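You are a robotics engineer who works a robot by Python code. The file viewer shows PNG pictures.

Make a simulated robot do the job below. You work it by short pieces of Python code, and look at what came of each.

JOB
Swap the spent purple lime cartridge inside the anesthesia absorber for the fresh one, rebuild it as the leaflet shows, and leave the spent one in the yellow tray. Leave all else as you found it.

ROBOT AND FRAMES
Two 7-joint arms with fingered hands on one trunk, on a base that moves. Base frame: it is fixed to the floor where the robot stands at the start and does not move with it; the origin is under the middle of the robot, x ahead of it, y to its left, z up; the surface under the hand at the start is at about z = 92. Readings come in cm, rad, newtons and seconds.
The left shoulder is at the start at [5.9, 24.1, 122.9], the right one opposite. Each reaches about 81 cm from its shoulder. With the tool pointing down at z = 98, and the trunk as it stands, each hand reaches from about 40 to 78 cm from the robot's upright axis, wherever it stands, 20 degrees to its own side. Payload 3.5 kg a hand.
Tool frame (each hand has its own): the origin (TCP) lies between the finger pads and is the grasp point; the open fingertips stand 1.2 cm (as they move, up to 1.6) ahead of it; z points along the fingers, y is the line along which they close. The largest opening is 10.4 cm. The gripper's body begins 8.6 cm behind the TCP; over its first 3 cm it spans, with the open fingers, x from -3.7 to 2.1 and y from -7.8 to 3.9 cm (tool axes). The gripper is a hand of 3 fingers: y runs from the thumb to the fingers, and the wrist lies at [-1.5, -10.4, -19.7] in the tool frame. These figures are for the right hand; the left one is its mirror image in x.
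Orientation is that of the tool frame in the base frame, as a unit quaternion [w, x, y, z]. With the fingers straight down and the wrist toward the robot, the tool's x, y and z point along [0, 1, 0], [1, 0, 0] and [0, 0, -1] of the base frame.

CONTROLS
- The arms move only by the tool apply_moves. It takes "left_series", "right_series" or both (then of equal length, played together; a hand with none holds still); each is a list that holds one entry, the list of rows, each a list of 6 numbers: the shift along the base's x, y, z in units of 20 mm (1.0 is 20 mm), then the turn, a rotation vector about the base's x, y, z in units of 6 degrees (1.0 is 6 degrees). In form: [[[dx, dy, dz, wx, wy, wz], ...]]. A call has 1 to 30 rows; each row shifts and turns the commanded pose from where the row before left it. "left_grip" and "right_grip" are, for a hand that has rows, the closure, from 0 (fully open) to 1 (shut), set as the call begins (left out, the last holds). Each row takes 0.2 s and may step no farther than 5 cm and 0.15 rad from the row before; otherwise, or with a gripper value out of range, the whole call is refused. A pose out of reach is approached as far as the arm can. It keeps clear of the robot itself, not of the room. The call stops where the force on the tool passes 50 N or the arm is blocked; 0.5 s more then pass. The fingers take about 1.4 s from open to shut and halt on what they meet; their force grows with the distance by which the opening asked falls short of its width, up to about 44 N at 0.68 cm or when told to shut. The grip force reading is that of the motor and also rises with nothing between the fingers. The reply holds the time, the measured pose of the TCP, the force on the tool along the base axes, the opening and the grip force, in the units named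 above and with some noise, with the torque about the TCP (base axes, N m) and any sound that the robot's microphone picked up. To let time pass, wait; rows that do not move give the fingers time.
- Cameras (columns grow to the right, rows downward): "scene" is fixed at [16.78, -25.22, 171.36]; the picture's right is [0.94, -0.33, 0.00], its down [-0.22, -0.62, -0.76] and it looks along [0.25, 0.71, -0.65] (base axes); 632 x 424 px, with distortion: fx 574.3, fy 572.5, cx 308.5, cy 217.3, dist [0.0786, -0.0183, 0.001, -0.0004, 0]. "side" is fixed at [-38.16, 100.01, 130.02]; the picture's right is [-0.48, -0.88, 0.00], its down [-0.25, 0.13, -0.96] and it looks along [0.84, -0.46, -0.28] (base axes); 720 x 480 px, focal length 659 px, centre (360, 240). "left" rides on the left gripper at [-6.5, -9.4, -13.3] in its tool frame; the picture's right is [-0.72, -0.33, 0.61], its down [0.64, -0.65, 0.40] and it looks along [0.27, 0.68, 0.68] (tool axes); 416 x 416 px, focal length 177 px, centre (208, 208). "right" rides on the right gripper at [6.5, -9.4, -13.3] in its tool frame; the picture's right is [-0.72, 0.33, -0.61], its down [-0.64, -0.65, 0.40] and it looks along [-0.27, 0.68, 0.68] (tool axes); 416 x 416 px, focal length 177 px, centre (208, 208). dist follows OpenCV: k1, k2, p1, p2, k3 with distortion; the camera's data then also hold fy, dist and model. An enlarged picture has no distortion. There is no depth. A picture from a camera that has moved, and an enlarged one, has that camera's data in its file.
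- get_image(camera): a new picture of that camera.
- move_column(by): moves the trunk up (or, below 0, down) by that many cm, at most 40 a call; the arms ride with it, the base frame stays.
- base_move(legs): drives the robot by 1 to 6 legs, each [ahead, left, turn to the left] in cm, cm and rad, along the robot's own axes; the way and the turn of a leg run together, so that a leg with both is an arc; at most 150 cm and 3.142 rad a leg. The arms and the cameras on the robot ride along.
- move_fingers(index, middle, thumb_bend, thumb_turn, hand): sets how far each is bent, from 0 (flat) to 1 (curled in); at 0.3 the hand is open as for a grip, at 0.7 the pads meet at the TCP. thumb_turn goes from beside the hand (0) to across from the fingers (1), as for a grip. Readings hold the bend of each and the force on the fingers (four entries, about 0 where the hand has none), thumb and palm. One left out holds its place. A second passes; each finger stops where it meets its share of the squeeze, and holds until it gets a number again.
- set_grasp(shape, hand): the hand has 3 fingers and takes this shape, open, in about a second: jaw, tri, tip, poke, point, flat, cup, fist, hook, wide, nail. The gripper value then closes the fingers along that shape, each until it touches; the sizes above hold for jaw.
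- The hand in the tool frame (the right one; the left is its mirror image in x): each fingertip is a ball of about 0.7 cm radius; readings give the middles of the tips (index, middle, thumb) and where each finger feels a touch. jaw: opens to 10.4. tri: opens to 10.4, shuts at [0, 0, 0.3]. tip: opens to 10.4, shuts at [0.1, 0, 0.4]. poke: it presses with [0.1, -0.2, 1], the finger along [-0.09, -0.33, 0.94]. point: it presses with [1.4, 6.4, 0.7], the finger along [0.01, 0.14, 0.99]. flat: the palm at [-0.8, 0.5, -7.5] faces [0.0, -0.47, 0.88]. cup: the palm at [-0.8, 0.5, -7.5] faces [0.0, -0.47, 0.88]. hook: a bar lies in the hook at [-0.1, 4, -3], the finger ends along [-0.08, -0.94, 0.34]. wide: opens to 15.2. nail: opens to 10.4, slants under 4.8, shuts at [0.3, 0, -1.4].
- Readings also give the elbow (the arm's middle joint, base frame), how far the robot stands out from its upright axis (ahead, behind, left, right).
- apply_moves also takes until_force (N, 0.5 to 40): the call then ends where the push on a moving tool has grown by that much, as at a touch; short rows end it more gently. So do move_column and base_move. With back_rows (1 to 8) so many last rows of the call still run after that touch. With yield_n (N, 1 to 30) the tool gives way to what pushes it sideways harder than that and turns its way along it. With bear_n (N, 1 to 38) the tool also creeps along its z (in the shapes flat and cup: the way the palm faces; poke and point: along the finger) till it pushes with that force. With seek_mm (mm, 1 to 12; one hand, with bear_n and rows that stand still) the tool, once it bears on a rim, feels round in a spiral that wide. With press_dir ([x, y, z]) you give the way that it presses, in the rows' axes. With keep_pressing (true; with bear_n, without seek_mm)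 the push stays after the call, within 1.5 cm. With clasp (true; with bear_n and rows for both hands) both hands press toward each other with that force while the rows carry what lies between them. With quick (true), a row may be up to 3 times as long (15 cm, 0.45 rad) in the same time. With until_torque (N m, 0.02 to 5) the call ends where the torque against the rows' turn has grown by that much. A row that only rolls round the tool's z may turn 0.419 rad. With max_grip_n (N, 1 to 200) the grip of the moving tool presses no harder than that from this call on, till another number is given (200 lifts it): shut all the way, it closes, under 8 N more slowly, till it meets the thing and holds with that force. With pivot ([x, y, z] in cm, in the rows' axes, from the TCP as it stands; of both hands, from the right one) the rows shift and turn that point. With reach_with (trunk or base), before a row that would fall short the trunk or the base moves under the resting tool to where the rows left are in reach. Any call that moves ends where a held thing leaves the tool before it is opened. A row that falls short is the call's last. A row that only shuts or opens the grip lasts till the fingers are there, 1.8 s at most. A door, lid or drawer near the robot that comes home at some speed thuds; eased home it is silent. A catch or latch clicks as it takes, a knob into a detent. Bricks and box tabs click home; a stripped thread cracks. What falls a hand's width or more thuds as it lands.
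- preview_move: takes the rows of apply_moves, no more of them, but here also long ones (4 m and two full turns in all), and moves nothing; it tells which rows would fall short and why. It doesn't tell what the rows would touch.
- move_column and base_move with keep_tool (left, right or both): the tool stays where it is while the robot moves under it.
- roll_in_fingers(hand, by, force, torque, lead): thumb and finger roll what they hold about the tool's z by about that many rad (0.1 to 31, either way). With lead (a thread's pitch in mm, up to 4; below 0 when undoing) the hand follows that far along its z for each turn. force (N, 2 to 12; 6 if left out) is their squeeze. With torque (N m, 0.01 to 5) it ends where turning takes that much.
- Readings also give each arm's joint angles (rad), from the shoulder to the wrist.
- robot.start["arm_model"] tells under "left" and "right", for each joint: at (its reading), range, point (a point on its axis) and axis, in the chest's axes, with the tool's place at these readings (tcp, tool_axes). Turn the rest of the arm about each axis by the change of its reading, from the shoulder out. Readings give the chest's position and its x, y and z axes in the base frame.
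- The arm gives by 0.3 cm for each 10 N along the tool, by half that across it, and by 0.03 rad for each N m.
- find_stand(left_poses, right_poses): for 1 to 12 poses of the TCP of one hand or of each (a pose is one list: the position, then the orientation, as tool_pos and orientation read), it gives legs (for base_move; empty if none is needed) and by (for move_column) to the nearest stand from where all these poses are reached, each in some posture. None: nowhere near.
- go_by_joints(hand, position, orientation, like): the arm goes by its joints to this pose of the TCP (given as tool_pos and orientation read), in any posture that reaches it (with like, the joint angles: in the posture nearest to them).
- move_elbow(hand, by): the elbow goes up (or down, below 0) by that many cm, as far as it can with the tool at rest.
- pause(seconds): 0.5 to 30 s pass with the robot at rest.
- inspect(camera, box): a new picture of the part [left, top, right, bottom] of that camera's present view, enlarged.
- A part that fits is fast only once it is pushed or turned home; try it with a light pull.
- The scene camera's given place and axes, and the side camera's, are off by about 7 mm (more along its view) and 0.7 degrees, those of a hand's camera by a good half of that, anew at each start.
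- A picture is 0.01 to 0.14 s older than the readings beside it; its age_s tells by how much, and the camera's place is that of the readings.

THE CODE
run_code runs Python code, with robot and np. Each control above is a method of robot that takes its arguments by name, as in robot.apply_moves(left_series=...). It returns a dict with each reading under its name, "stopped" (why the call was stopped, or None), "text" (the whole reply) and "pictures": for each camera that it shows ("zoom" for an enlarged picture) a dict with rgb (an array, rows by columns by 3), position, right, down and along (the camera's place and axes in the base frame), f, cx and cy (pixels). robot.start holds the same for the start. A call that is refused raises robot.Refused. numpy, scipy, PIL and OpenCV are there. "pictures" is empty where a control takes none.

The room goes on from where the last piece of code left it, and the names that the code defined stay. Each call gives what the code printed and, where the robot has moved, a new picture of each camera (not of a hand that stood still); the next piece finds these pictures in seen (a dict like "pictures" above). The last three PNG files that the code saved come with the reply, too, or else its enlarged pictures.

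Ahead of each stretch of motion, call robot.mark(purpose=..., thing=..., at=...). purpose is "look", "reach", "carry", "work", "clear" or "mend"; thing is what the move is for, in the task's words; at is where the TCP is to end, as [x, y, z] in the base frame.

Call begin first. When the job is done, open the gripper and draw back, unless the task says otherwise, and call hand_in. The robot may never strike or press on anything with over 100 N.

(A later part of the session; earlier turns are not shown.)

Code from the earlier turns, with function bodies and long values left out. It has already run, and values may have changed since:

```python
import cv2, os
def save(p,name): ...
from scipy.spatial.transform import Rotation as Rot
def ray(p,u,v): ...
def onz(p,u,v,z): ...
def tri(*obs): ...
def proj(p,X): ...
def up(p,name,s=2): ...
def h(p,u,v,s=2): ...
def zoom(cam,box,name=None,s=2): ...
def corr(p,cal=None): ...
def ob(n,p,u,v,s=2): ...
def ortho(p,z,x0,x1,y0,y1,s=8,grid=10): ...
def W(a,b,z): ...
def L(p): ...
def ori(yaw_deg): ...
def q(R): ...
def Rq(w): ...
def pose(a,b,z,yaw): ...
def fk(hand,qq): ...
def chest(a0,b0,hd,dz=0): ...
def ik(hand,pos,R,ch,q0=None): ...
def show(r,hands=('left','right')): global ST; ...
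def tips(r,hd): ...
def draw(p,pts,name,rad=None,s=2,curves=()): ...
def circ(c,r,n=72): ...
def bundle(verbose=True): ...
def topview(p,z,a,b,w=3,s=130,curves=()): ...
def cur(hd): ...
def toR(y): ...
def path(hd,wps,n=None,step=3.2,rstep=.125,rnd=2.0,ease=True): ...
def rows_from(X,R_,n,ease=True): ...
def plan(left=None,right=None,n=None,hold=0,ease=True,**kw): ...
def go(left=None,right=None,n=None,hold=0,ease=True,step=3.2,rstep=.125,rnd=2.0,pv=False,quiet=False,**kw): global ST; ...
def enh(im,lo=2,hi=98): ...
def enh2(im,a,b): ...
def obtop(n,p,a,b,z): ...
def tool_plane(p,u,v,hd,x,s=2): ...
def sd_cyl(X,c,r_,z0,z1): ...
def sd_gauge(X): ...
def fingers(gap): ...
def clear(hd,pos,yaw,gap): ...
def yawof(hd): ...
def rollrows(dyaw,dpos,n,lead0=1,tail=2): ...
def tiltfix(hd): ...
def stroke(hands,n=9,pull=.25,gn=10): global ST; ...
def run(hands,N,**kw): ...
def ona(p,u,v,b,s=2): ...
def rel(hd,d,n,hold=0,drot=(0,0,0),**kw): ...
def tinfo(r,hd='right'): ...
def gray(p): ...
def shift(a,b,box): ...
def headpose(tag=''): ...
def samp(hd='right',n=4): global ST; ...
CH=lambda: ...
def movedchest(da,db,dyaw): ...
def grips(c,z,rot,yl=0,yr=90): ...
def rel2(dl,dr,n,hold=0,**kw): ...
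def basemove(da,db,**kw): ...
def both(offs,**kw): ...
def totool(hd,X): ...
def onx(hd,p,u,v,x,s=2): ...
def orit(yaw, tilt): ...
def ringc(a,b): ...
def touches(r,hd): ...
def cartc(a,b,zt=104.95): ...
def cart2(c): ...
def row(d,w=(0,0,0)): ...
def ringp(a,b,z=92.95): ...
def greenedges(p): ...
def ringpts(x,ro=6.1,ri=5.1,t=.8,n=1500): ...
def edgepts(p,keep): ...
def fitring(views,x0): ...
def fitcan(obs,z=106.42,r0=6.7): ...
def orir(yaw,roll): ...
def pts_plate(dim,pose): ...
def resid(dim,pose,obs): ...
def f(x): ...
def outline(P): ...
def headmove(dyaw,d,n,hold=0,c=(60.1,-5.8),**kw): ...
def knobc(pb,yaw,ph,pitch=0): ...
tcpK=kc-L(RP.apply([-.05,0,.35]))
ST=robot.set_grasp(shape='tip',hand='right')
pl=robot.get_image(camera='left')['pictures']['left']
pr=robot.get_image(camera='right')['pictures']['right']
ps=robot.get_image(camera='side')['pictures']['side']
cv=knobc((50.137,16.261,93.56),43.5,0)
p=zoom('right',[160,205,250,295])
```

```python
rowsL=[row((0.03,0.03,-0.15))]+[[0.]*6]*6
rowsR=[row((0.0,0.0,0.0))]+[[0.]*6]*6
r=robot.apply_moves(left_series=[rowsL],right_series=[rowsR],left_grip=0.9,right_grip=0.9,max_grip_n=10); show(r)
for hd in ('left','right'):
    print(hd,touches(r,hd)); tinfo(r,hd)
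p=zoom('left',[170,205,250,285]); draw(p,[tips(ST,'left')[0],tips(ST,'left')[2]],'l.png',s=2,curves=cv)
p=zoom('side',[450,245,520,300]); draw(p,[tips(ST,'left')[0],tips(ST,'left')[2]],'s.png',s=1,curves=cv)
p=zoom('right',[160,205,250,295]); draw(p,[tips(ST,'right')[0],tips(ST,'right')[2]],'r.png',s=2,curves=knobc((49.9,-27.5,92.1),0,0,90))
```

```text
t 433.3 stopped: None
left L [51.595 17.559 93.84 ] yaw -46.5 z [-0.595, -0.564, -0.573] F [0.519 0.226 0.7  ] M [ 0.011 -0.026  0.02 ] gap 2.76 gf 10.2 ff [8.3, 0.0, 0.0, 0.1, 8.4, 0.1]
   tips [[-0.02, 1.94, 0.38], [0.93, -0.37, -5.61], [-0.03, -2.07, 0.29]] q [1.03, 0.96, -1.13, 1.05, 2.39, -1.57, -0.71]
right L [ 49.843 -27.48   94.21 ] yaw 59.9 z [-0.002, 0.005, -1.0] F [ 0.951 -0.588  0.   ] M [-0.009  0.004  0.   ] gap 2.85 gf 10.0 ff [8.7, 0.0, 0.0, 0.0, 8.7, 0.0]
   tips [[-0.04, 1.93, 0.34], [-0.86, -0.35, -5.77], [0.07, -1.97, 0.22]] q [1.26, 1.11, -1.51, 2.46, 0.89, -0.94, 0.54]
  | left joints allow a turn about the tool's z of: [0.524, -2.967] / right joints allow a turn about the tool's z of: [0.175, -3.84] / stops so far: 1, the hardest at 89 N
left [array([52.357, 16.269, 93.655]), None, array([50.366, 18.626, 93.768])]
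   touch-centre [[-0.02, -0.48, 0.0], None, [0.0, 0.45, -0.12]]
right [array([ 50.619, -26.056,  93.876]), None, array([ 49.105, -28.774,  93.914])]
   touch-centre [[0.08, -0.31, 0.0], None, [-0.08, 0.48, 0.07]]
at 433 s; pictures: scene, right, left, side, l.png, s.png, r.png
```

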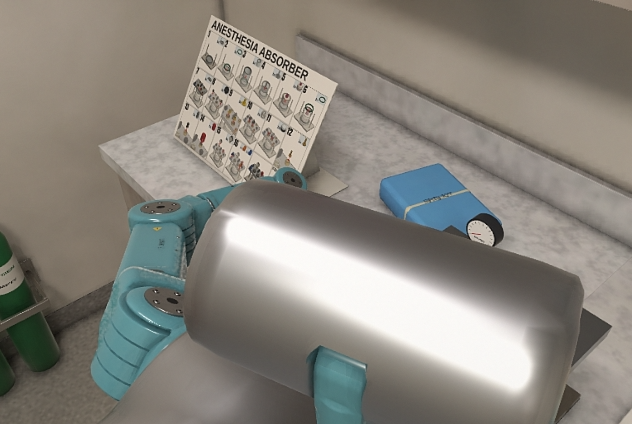

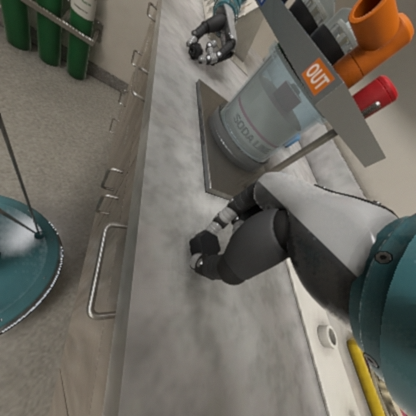

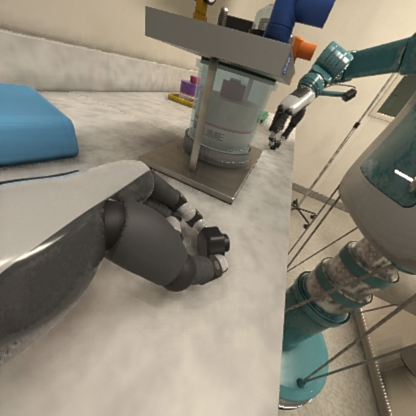

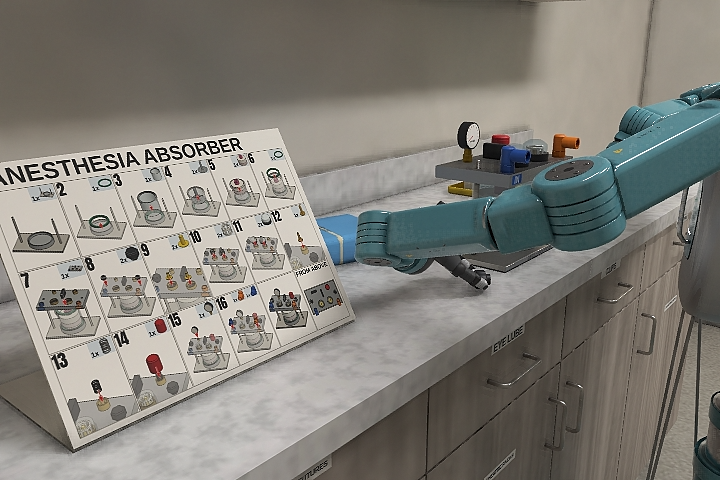

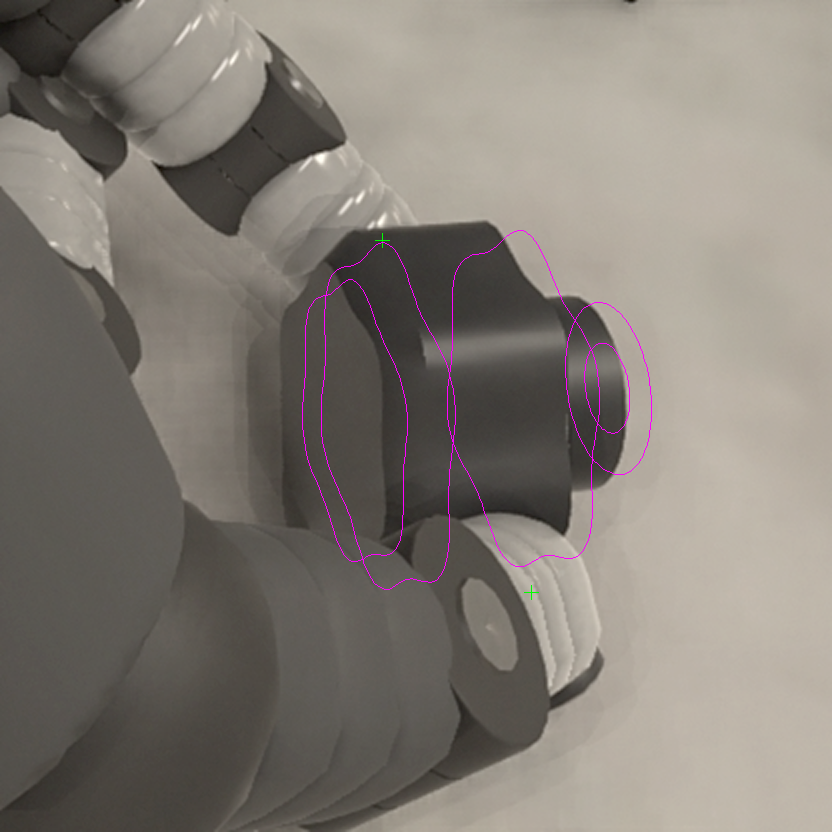

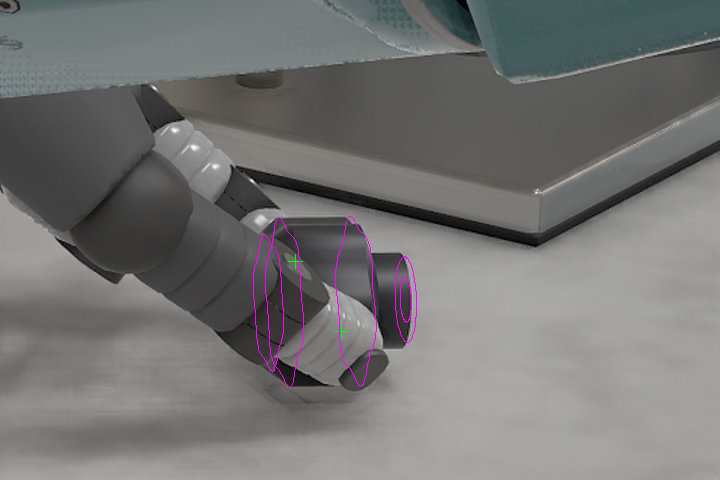

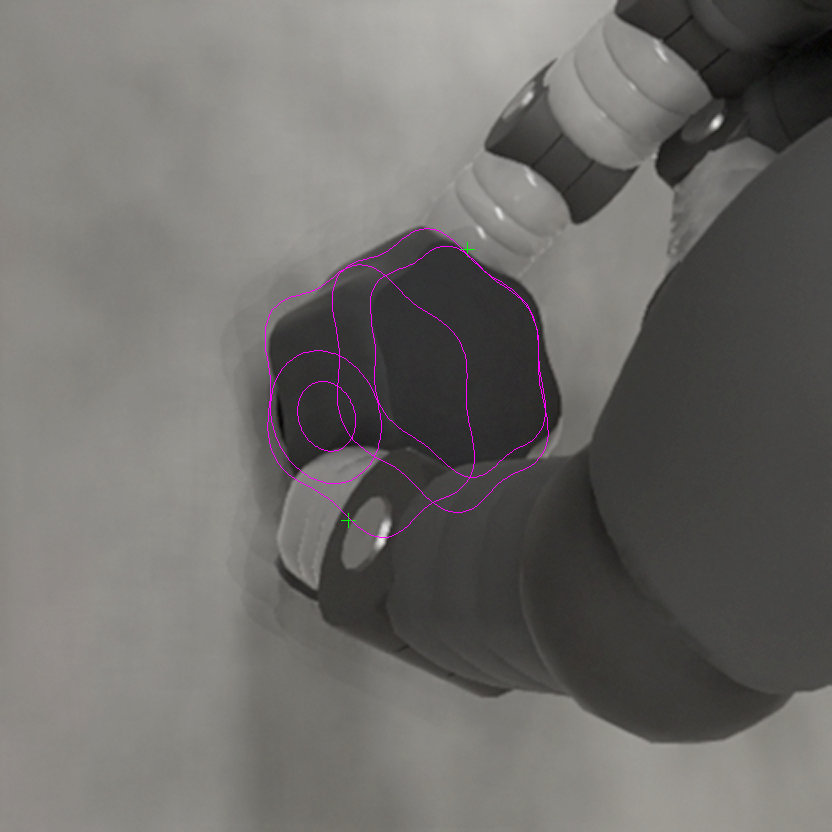

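```python
pL,RL=cur('left'); pR,RR=cur('right')
# knob pose in the tool frames
bossW=W(50.137,16.261,93.56); axW=W(np.cos(np.radians(43.5)),np.sin(np.radians(43.5)),0)
tl=touches(ST,'left'); mid=(tl[0]+tl[2])/2; print('mid',mid)
bossT=RL.inv().apply(bossW-np.array(ST['left_tool_pos'])); axT=RL.inv().apply(axW); print(bossT,axT)
RF=orir(-127,35)
print('axis final',L(RF.apply(axT)),'boss off',L(RF.apply(bossT)))
tr=touches(ST,'right'); midR=(tr[0]+tr[2])/2; print(midR, RR.inv().apply(W(midR[0],midR[1],92.05)-np.array(ST['right_tool_pos'])))
from scipy.spatial.transform import Slerp
sl=Slerp([0,1],Rot.concatenate([RL,RF]))
off=L(RF.apply(bossT))
tgt=np.array([59.87,5.21,110.65+1.5])-off; print(tgt)
wl=[(pL[0],pL[1],98,RL),(52.0,17.0,108,sl(.5)),(55.0,12.0,115.5,sl(.93)),(tgt[0]-.6,tgt[1]+.9,115.3,RF),(tgt[0],tgt[1],tgt[2],RF)]
wr=[(pR[0],pR[1],99,60),(52.5,-26.5,109,100),(57.5,-22.5,115.8,140),(59.7,-17.5,115.6,150),(60.0,-16.53,114.3,150)]
r=go(left=wl,right=wr,pv=True)
for k in np.linspace(0,1,6):
    R=sl(k); print(round(k,1),'z',L(R.apply([0,0,1])),'wrist',L(R.apply([1.5,-10.4,-19.7])),'cam',L(R.apply([-6.5,-9.4,-13.3])))
print(L(ST['left_elbow']),L(ST['right_elbow']))
```

```text
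mid [51.361 17.448 93.711]
[-0.887 -0.061  1.759] [ 0.573 -0.    -0.82 ]
axis final [-0.001  0.001  1.   ] boss off [ 0.262 -0.121 -1.95 ]
[ 49.862 -27.415  93.895] [0.007 0.058 2.16 ]
[ 59.608   5.331 114.1  ]
21 rows; every row is in reach
left fingertips at the last pose, as now bent (base frame): [[53.3, 24.8, 113.7], [51.3, 27.8, 119.1], [54.3, 28.8, 113.7]]
right fingertips at the last pose, as now bent (base frame): [[60.0, 7.0, 114.0], [62.5, 7.5, 120.1], [63.9, 6.3, 114.2]]
0.0 z [-0.595 -0.564 -0.573] wrist [ 5.186 19.249 10.054] cam [-1.256 11.759 12.948]
0.2 z [-0.477 -0.433 -0.765] wrist [ 5.477 17.861 12.227] cam [-2.968 11.98  12.457]
0.4 z [-0.278 -0.334 -0.901] wrist [ 4.741 16.481 14.297] cam [-4.338 12.554 11.449]
0.6 z [-0.029 -0.282 -0.959] wrist [ 3.095 15.328 15.936] cam [-5.149 13.391 10.084]
0.8 z [ 0.23  -0.286 -0.93 ] wrist [ 0.799 14.584 16.887] cam [-5.272 14.358  8.577]
1.0 z [ 0.458 -0.345 -0.819] wrist [-1.784 14.367 16.998] cam [-4.688 15.303  7.166]
[ 30.845  32.265 112.15 ] [ 40.631 -64.517 116.32 ]
at 433 s; pictures: scene, side
```

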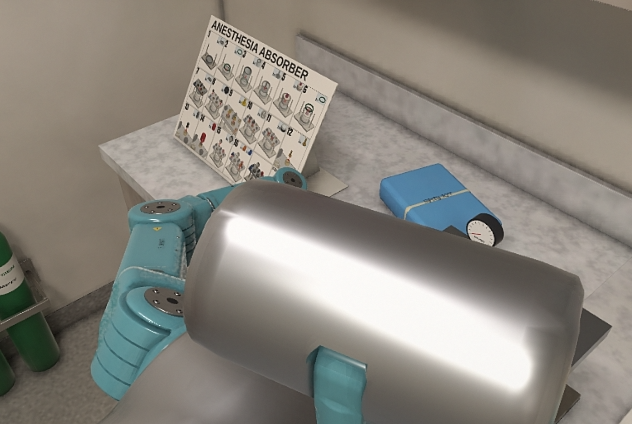

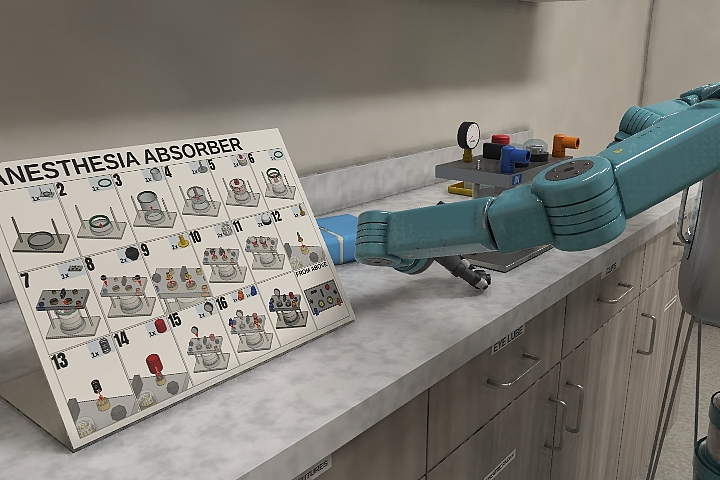

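```python
robot.mark(purpose='carry',thing='the two clamp knobs to their studs',at=[float(x) for x in W(60.0,-16.53,114.3)])
r=go(left=wl,right=wr,hold=1)
for hd in ('left','right'):
    print(hd,touches(r,hd)); tinfo(r,hd)
def knobtool(hd,bT,aT):
    p,R=cur(hd); b=L(np.array(ST[hd+'_tool_pos'])+R.apply(bT)); a=L(R.apply(aT))
    return b,a
def knobax(b,a,ph=0):
    a=np.array(a)/np.linalg.norm(a); yaw=np.degrees(np.arctan2(a[1],a[0])); pit=np.degrees(np.arcsin(np.clip(a[2],-1,1)))
    return knobc(tuple(b),yaw,ph,pit)
def studc(a,b):
    t=np.linspace(0,2*np.pi,41)
    return [np.array([W(a+.4*np.cos(x),b+.4*np.sin(x),z) for x in t]) for z in (109.15,110.65)]
def boxat(cam,X,w,h=None):
    p=robot.get_image(camera=cam)['pictures'][cam]; p['cam']=cam
    uv=proj(corr(p),X)[0]; h=h or w
    return [uv[0]-w/2,uv[1]-h/2,uv[0]+w/2,uv[1]+h/2]
bR=np.array([0.007,0.058,2.16]); aR=np.array([0,0,-1.])
b,a=knobtool('left',bossT,axT); print(b,a)
cvl=knobax(b,a)+studc(59.87,5.21)
p=zoom('left',boxat('left',W(59.87,5.2,112.2),80)); draw(p,[tips(ST,'left')[0],tips(ST,'left')[2]],'l.png',s=2,curves=cvl)
p=zoom('side',boxat('side',W(59.87,5.2,112.2),66,44)); draw(p,[tips(ST,'left')[0],tips(ST,'left')[2]],'s.png',s=1,curves=cvl)
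b,a=knobtool('right',bR,aR); print(b,a)
cvr=knobax(b,a)+studc(60.0,-16.53)
p=zoom('right',boxat('right',W(60,-16.5,112.2),80)); draw(p,[tips(ST,'right')[0],tips(ST,'right')[2]],'r.png',s=2,curves=cvr)
```

```text
t 438.1 stopped: None
left L [ 59.827   5.342 113.88 ] yaw -126.9 z [0.461, -0.347, -0.817] F [-0.263  0.425  0.5  ] M [-0.013 -0.006  0.02 ] gap 2.75 gf 10.3 ff [8.4, 0.0, 0.0, 0.0, 8.4, 0.0]
   tips [[-0.02, 1.94, 0.38], [0.89, -0.39, -5.71], [-0.03, -2.11, 0.26]] q [1.33, 0.84, -0.79, 1.66, 2.05, -1.54, -1.68]
right L [ 60.044 -16.393 114.49 ] yaw 149.8 z [0.009, 0.005, -1.0] F [-0.346 -1.153 -0.7  ] M [-0.013 -0.006  0.01 ] gap 2.85 gf 10.4 ff [8.6, 0.0, 0.0, 0.1, 8.6, 0.0]
   tips [[-0.04, 1.93, 0.34], [-0.92, -0.32, -5.77], [0.07, -1.97, 0.22]] q [1.73, 0.22, -1.24, 1.12, 2.14, -1.85, -1.4]
  | left joints allow a turn about the tool's z of: [1.92, -1.396] / right joints allow a turn about the tool's z of: [4.712, -0.873] / stops so far: 1, the hardest at 89 N
left [array([ 59.084,   4.062, 113.6  ]), None, array([ 60.887,   6.559, 113.766])]
   touch-centre [[0.0, -0.47, -0.05], None, [0.06, 0.5, -0.1]]
right [array([ 58.684, -15.632, 114.162]), None, array([ 61.382, -17.099, 114.218])]
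   touch-centre [[0.07, -0.37, -0.02], None, [-0.13, 0.46, 0.06]]
[ 60.095   5.216 111.931] [-0.004  0.004  1.   ]
[ 60.009 -16.359 112.33 ] [-0.009 -0.005  1.   ]
at 438 s; pictures: scene, right, left, side, l.png, s.png, r.png
```

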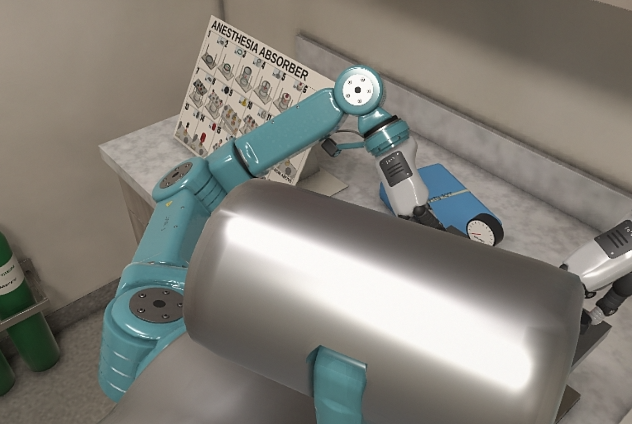

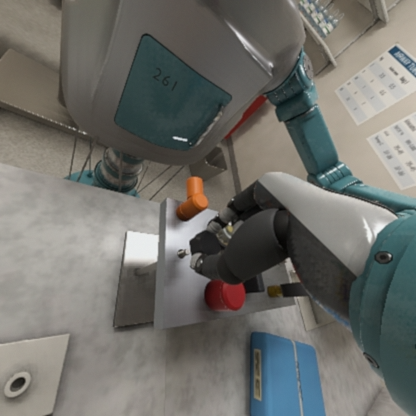

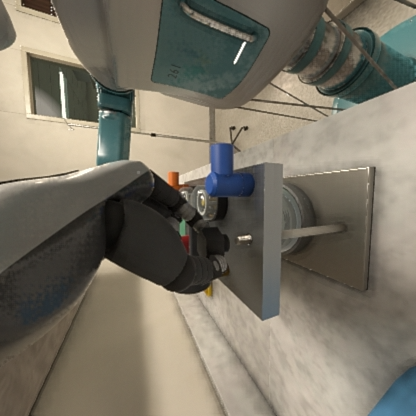

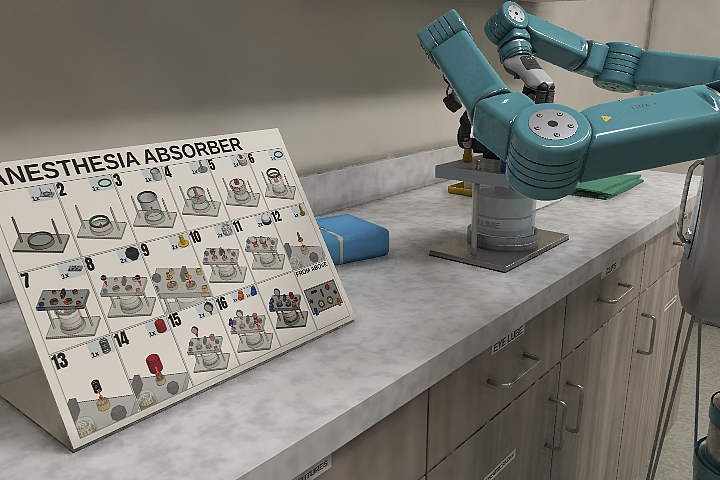

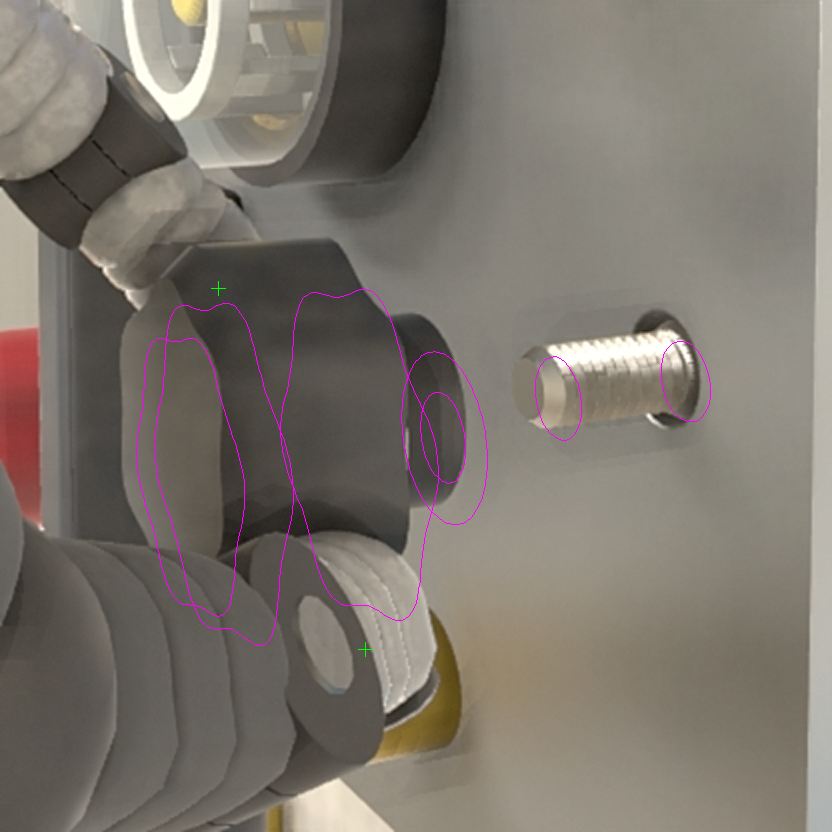

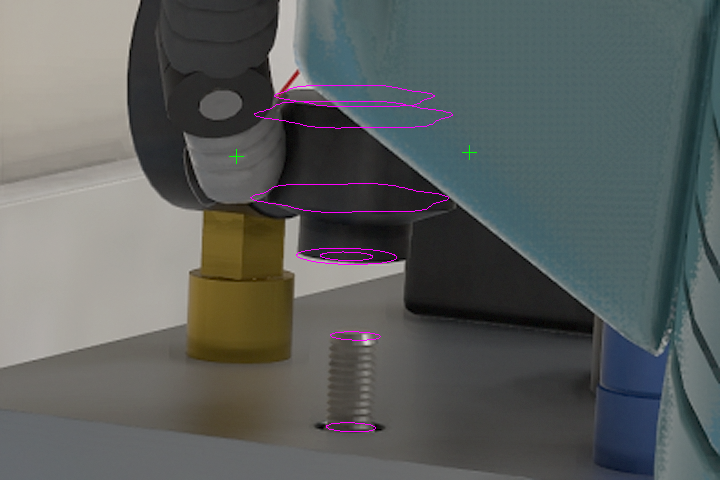

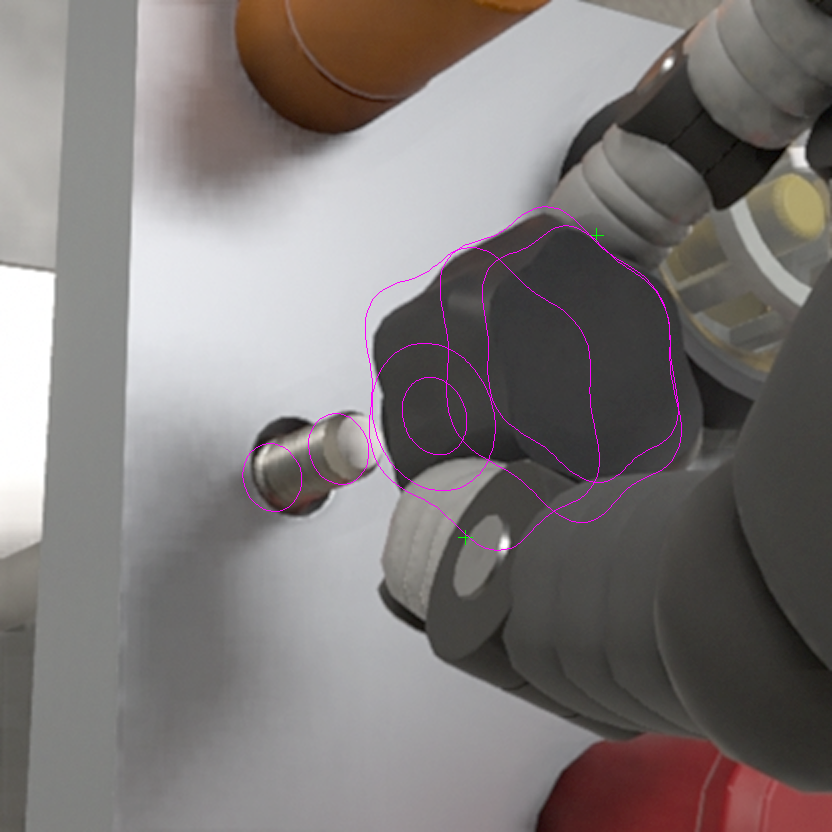

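```python
def avgzoom(cam,box,n=4):
    ps=[zoom(cam,box) for _ in range(n)]
    p=dict(ps[-1]); p['rgb']=np.mean([q['rgb'].astype(float) for q in ps],0).round().astype(np.uint8)
    for k in ('position','right','down','along'): p[k]=np.mean([q[k] for q in ps],0)
    return p
def grid(p,name,s=3,g=0.6,step=20,crop=None):
    im=cv2.resize(p['rgb'],None,fx=s,fy=s,interpolation=cv2.INTER_CUBIC); im=(255*(im/255.)**g).astype(np.uint8)
    H,Wd=p['rgb'].shape[:2]
    x0,y0,x1,y1=crop or (0,0,Wd,H)
    for x in range(0,Wd,step):
        for y in range(0,H,step):
            cv2.circle(im,(int((x+.5)*s),int((y+.5)*s)),1,(255,0,0),-1)
    im=im[y0*s:y1*s,x0*s:x1*s].copy()
    for x in range((x0+step-1)//step*step,x1,step*2): cv2.putText(im,str(x),(int((x-x0+.5)*s),12),0,.4,(255,255,0),1)
    for y in range((y0+step-1)//step*step,y1,step*2): cv2.putText(im,str(y),(0,int((y-y0+.5)*s)),0,.4,(255,255,0),1)
    save(im,name)
zl=avgzoom('left',boxat('left',W(59.87,5.2,111.8),68)); grid(zl,'l.png',3)
zs=avgzoom('side',boxat('side',W(59.87,5.2,111.5),60,40)); grid(zs,'s.png',3,crop=(200,40,520,460))
zr=avgzoom('right',boxat('right',W(60,-16.5,112.6),68)); grid(zr,'r.png',3)
for z_ in (zl,zs,zr): 
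    q=corr(z_); print(L(q['position']),q['f'],z_['rgb'].shape)
```

```text
[ 55.034  20.046 120.412] 1082.2 (416, 416, 3)
[  0.541 107.261 130.611] 7912.7 (480, 720, 3)
[ 64.891 -27.745 128.604] 1082.2 (416, 416, 3)
at 438 s; pictures: l.png, s.png, r.png
```

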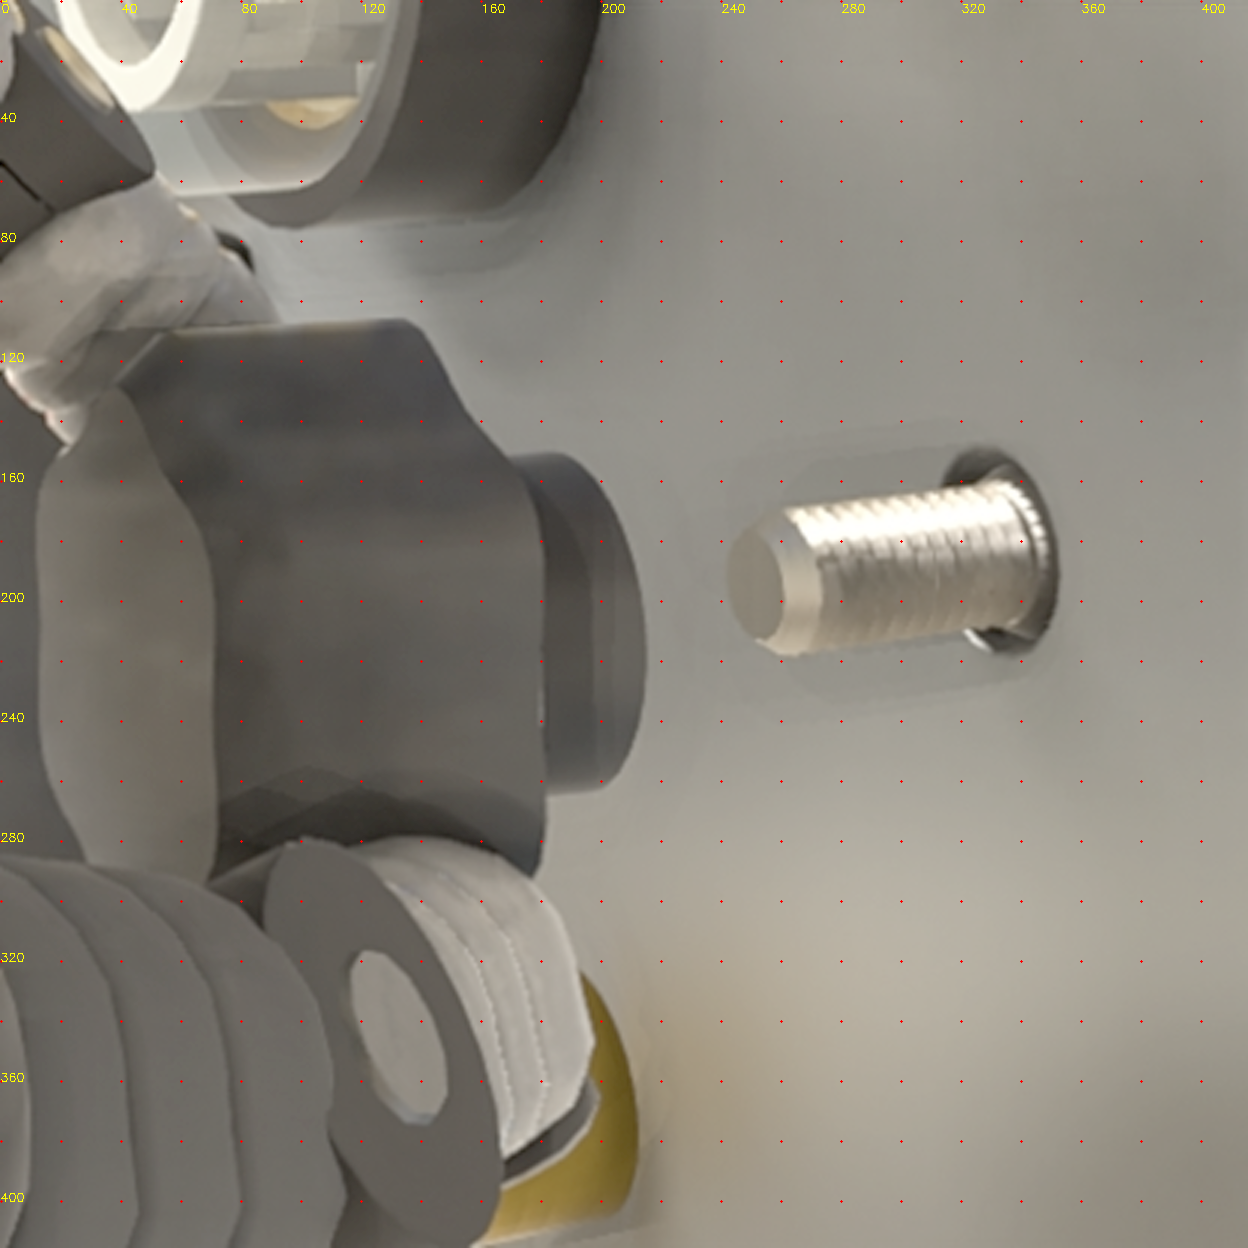

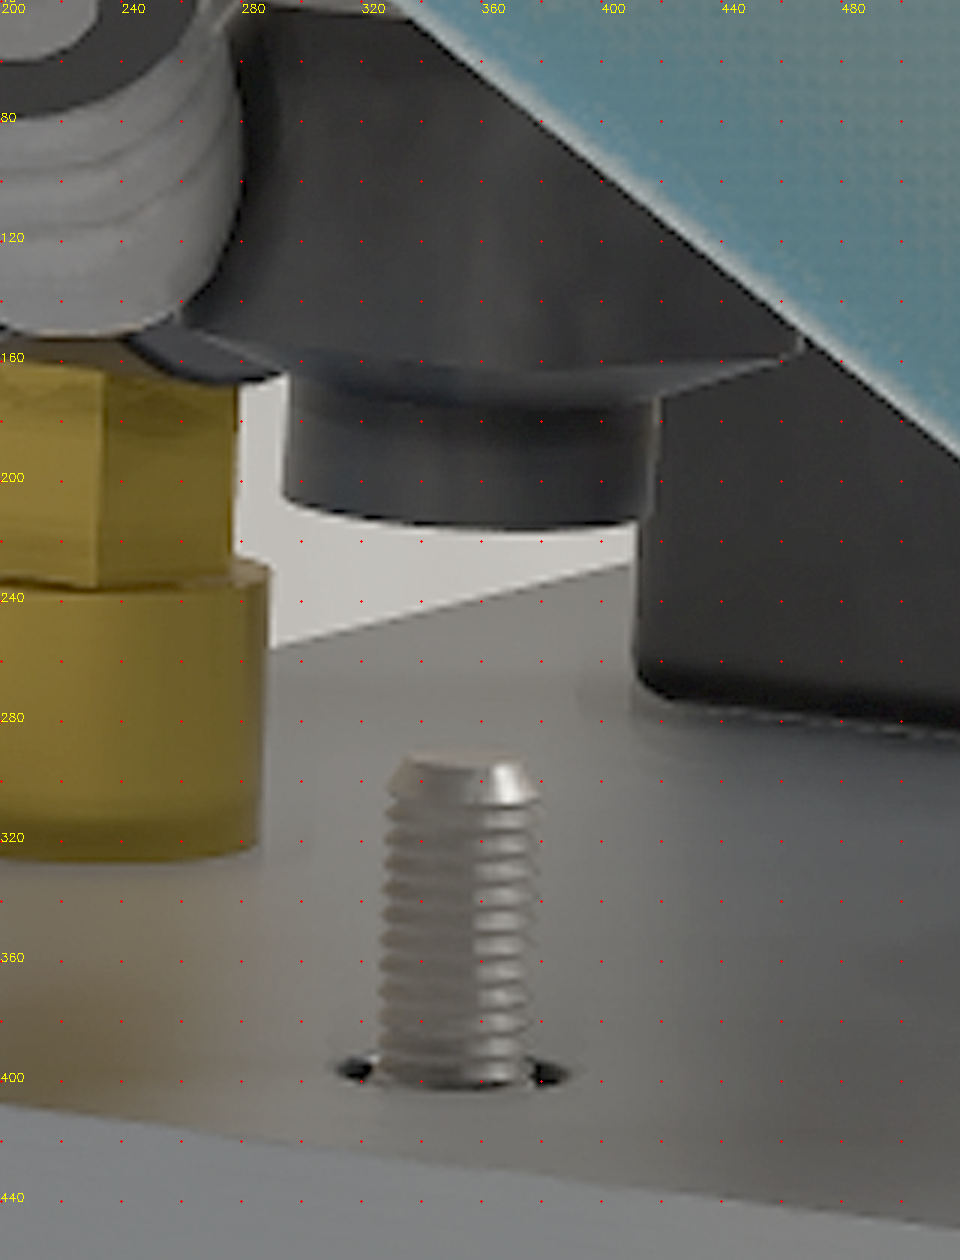

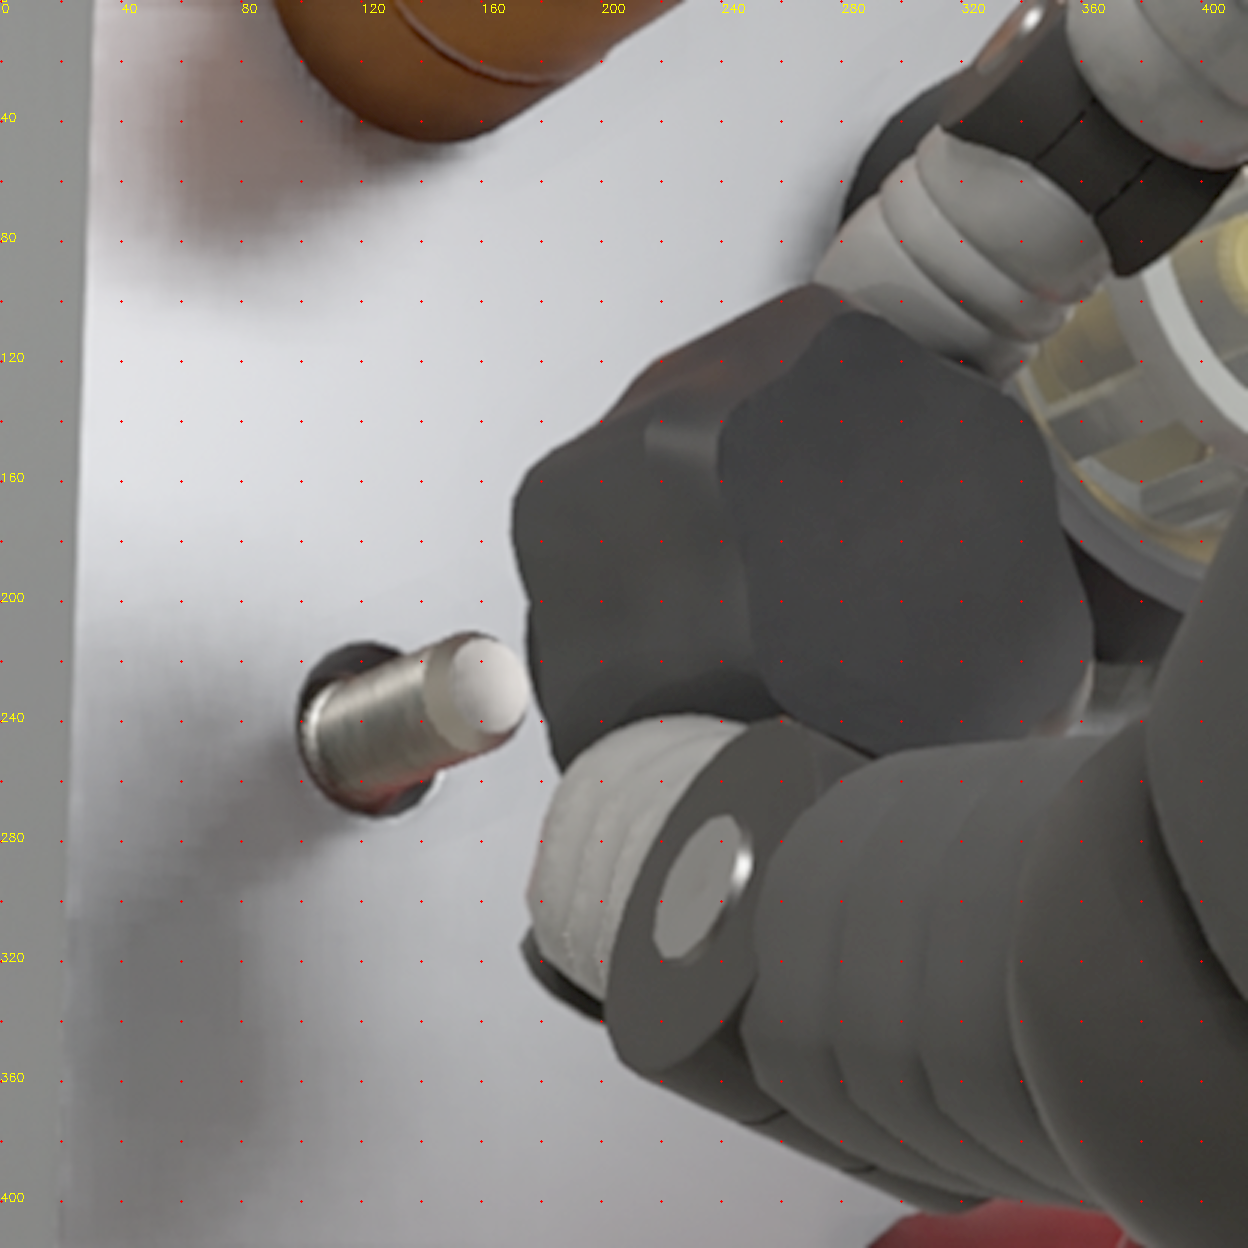

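```python
ql,qs,qr=corr(zl),corr(zs),corr(zr)
def tri2(obs):
    Aa=np.zeros((3,3)); bb=np.zeros(3)
    for q,uv,w in obs:
        d=q['along']+(uv[0]-q['cx'])/q['f']*np.array(q['right'])+(uv[1]-q['cy'])/q['f']*np.array(q['down']); d=d/np.linalg.norm(d)
        P=(np.eye(3)-np.outer(d,d))*w; Aa+=P; bb+=P@np.array(q['position'])
    return np.linalg.solve(Aa,bb)
def hit(q,uv,z):
    d=np.array(q['along'])+(uv[0]-q['cx'])/q['f']*np.array(q['right'])+(uv[1]-q['cy'])/q['f']*np.array(q['down'])
    return L(np.array(q['position'])+d*(z-q['position'][2])/d[2])
s_=L(tri2([(ql,(251.0,194.7),1),(qs,(354.0,292.0),1)])); b_=L(tri2([(ql,(188.0,207.1),1),(qs,(356.0,207.1),1)]))
print(s_,b_,b_-s_)
for dz in (1.2,1.25,1.3): print(dz,hit(ql,(188.0,207.1),110.7+dz)-hit(ql,(251.0,194.7),110.7))
print('side',hit(qs,(354,292),110.7),proj(qs,W(59.9,5.2,110.7)),proj(qs,W(59.9,5.2,111.95)))
print('right stud',hit(qr,(163.0,228.4),110.7),'hole',hit(qr,(123,242.7),109.15),'knob top',hit(qr,(299.7,178.7),114.93))
```

```text
[ 59.929   4.966 110.744] [ 59.937   5.067 112.011] [0.008 0.101 1.268]
1.2 [ 0.074 -0.014  1.2  ]
1.25 [0.045 0.076 1.25 ]
1.3 [0.016 0.166 1.3  ]
side [ 59.985   5.094 110.7  ] [[355.303 293.468]] [[359.328 209.278]]
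right stud [ 59.917 -16.259 110.7  ] hole [ 59.855 -16.241 109.15 ] knob top [ 60.047 -16.242 114.93 ]
at 438 s; pictures: none, as the robot has not moved
```

```python
robot.mark(purpose='carry',thing='the two clamp knobs onto their studs',at=[float(x) for x in W(59.92,-16.43,111.9)])
rowsL=[row((-0.02,-0.08,-0.35)),row((0,0,-0.35))]+[row((0,0,-0.25))]*6+[[0.]*6]
rowsR=[row((-0.12,-0.06,-0.55)),row((0,0,-0.55))]+[row((0,0,-0.25))]*6+[[0.]*6]
r=robot.apply_moves(left_series=[rowsL],right_series=[rowsR],until_force=3); show(r)
def look(sl=True):
    for hd in ('left','right'):
        print(hd,touches(ST,hd)); 
    global zl,zs,zr
    zl=avgzoom('left',boxat('left',W(59.87,5.2,111.0),68),2); grid(zl,'l.png',2,step=1000)
    zs=avgzoom('side',boxat('side',W(59.87,5.2,111.0),72,48),2); grid(zs,'s.png',1,step=1000)
    zr=avgzoom('right',boxat('right',W(60,-16.5,111.0),68),2); grid(zr,'r.png',2,step=1000)
look()
```

```text
t 440.6 stopped: stopped in row 9 (right hand): the force on the tool changed by as much as was asked; the commanded pose now lies on the row's line, as far along as the tool got
left L [ 59.672   5.22  111.78 ] yaw -126.9 z [0.461, -0.347, -0.817] F [ 0.369  0.392 -0.1  ] M [ 0.017  0.015 -0.01 ] gap 2.75 gf 10.0 ff [8.4, 0.0, 0.0, 0.0, 8.4, 0.0]
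   tips [[-0.02, 1.94, 0.38], [0.89, -0.39, -5.71], [-0.03, -2.11, 0.26]] q [1.29, 0.86, -0.82, 1.68, 2.04, -1.5, -1.72]
right L [ 59.861 -16.557 111.77 ] yaw 149.6 z [0.009, 0.005, -1.0] F [-0.492 -1.526  0.6  ] M [ 0.007  0.019 -0.03 ] gap 2.92 gf 9.7 ff [8.4, 0.0, 0.0, 0.0, 8.4, 0.1]
   tips [[-0.05, 2.05, 0.23], [-0.91, -0.18, -5.91], [0.09, -2.12, 0.27]] q [1.69, 0.25, -1.28, 1.18, 2.13, -1.8, -1.42]
  | left joints allow a turn about the tool's z of: [1.92, -1.222] / right joints allow a turn about the tool's z of: [4.712, -1.396] / stops so far: 1, the hardest at 89 N / stopped in row 9 (right hand): the force on the tool changed by as much as was asked; the commanded pose now lies on the row's line, as far along as the tool got
left [array([ 58.951,   3.961, 111.406]), None, array([ 60.726,   6.455, 111.618])]
right [array([ 58.5  , -15.896, 111.471]), None, array([ 61.207, -17.309, 111.558])]
at 441 s; pictures: scene, right, left, side, l.png, s.png, r.png
```

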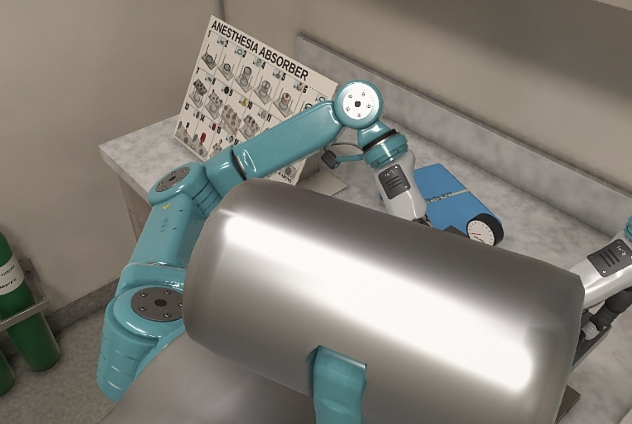

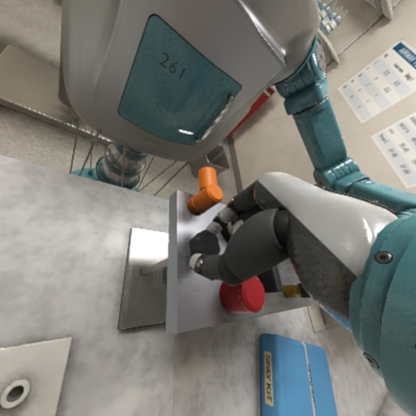

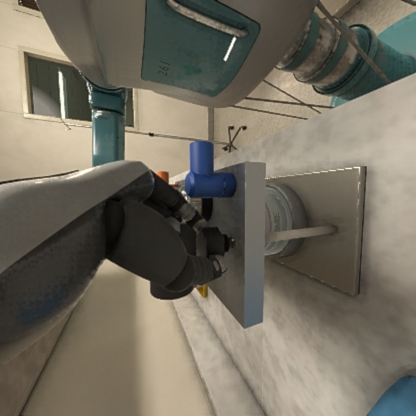

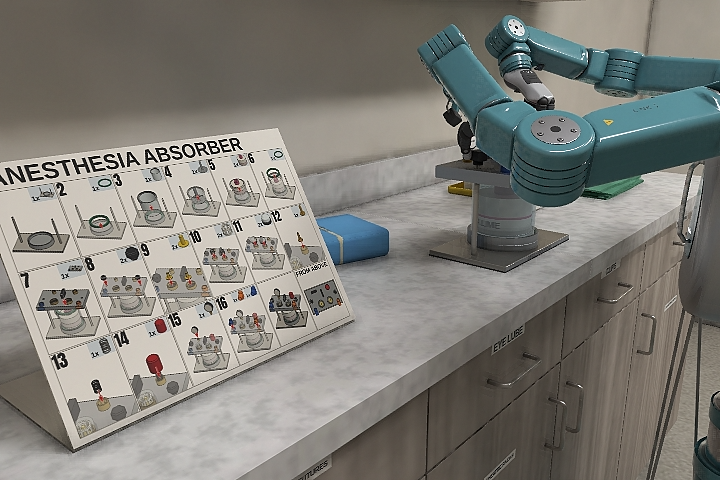

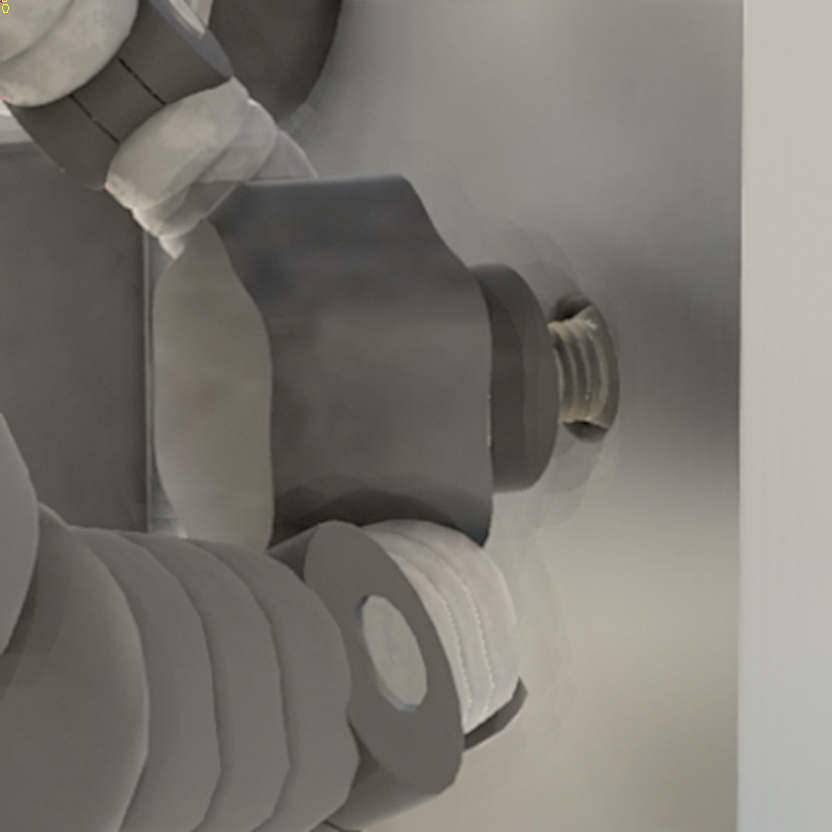

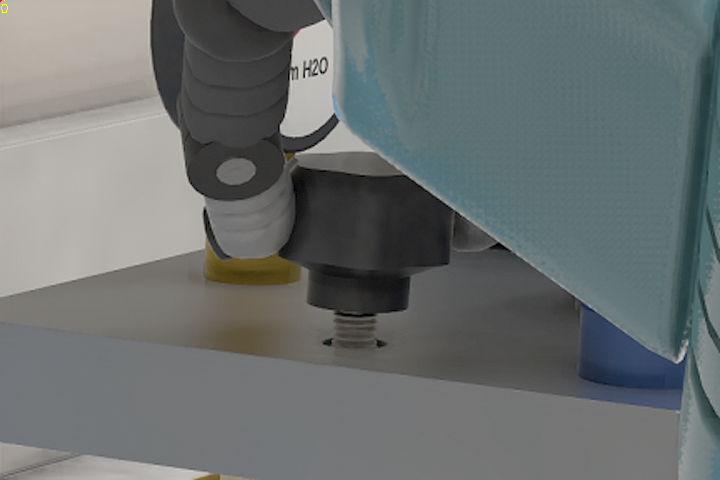

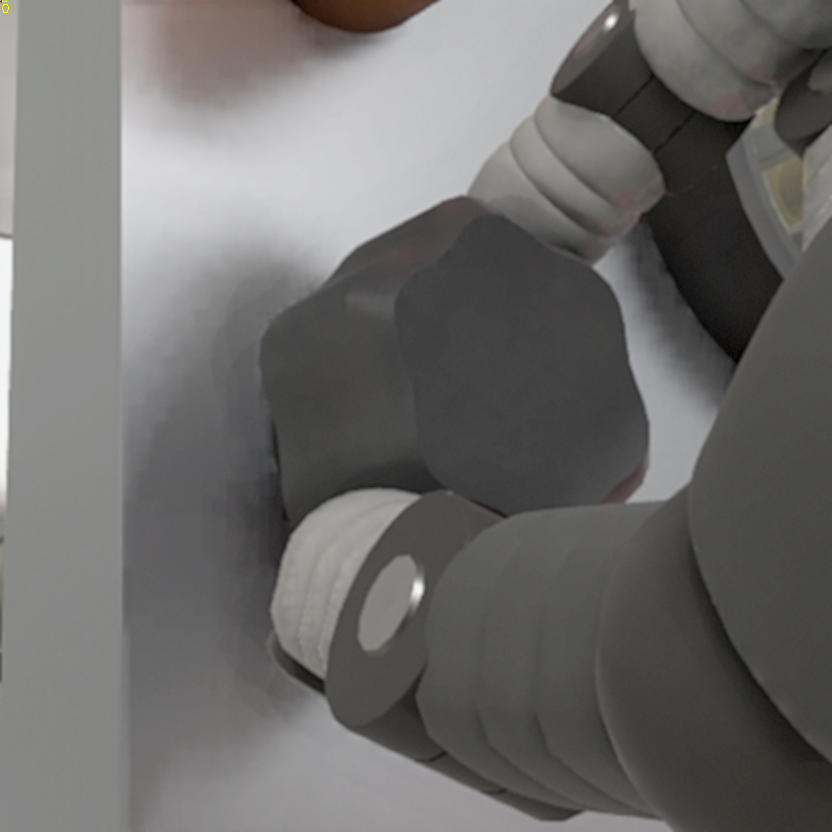

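```python
robot.mark(purpose='work',thing='screw the two clamp knobs down',at=[float(x) for x in W(59.92,-16.53,111.7)])
PITCH=0.125
KS={'right':dict(c=np.array([59.92,-16.53]),z=111.80,lo=30,hi=150,turns=0.,grip=True),
    'left':dict(c=np.array([59.86,5.2]),z=111.85,lo=-142,hi=-52,turns=0.,grip=True)}
dy=30-yawof('right')
rowsR=rollrows(dy,(0.03,0.02,PITCH*dy/360-0.10),9,lead0=0,tail=2)
rowsL=[row((0,0,-0.06))]*3+[[0.]*6]*8
r=robot.apply_moves(left_series=[rowsL],right_series=[rowsR]); show(r)
for hd in ('left','right'): print(hd,'mean',L(r.get(hd+'_mean force',r[hd+'_force'])))
KS['right']['turns']+=-dy/360; KS['right']['z']+=PITCH*dy/360; KS['right']['grip']=False
look()
```

```text
t 442.9 stopped: None
left L [ 59.787   5.186 111.57 ] yaw -126.9 z [0.461, -0.347, -0.817] F [-0.549 -1.396 -0.8  ] M [-0.026  0.043 -0.01 ] gap 2.85 gf 9.6 ff [9.1, 0.1, 0.0, 0.1, 8.3, 0.0]
   tips [[-0.02, 1.94, 0.38], [0.89, -0.39, -5.71], [0.1, -2.1, 0.16]] q [1.3, 0.86, -0.82, 1.68, 2.05, -1.5, -1.72]
right L [ 59.975 -16.323 111.72 ] yaw 30.1 z [0.007, -0.004, -1.0] F [-1.838  2.978  2.8  ] M [0.009 0.05  0.02 ] gap 2.99 gf 9.8 ff [8.2, 0.0, 0.1, 0.1, 9.0, 0.1]
   tips [[-0.05, 2.05, 0.23], [-0.91, -0.18, -5.91], [0.05, -2.09, 0.18]] q [1.94, 0.55, -1.54, 2.06, 1.25, -1.34, 1.17]
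  | left joints allow a turn about the tool's z of: [1.92, -1.222] / right joints allow a turn about the tool's z of: [2.618, -3.316] / stops so far: 1, the hardest at 89 N
left mean [ 0.278 -2.301 -1.58 ]
right mean [-1.832  1.901  2.25 ]
left [array([ 59.089,   3.796, 111.215]), None, array([ 60.837,   6.398, 111.428])]
right [array([ 61.183, -15.532, 111.356]), None, array([ 58.658, -17.019, 111.483])]
at 443 s; pictures: scene, right, side, l.png, s.png, r.png
```

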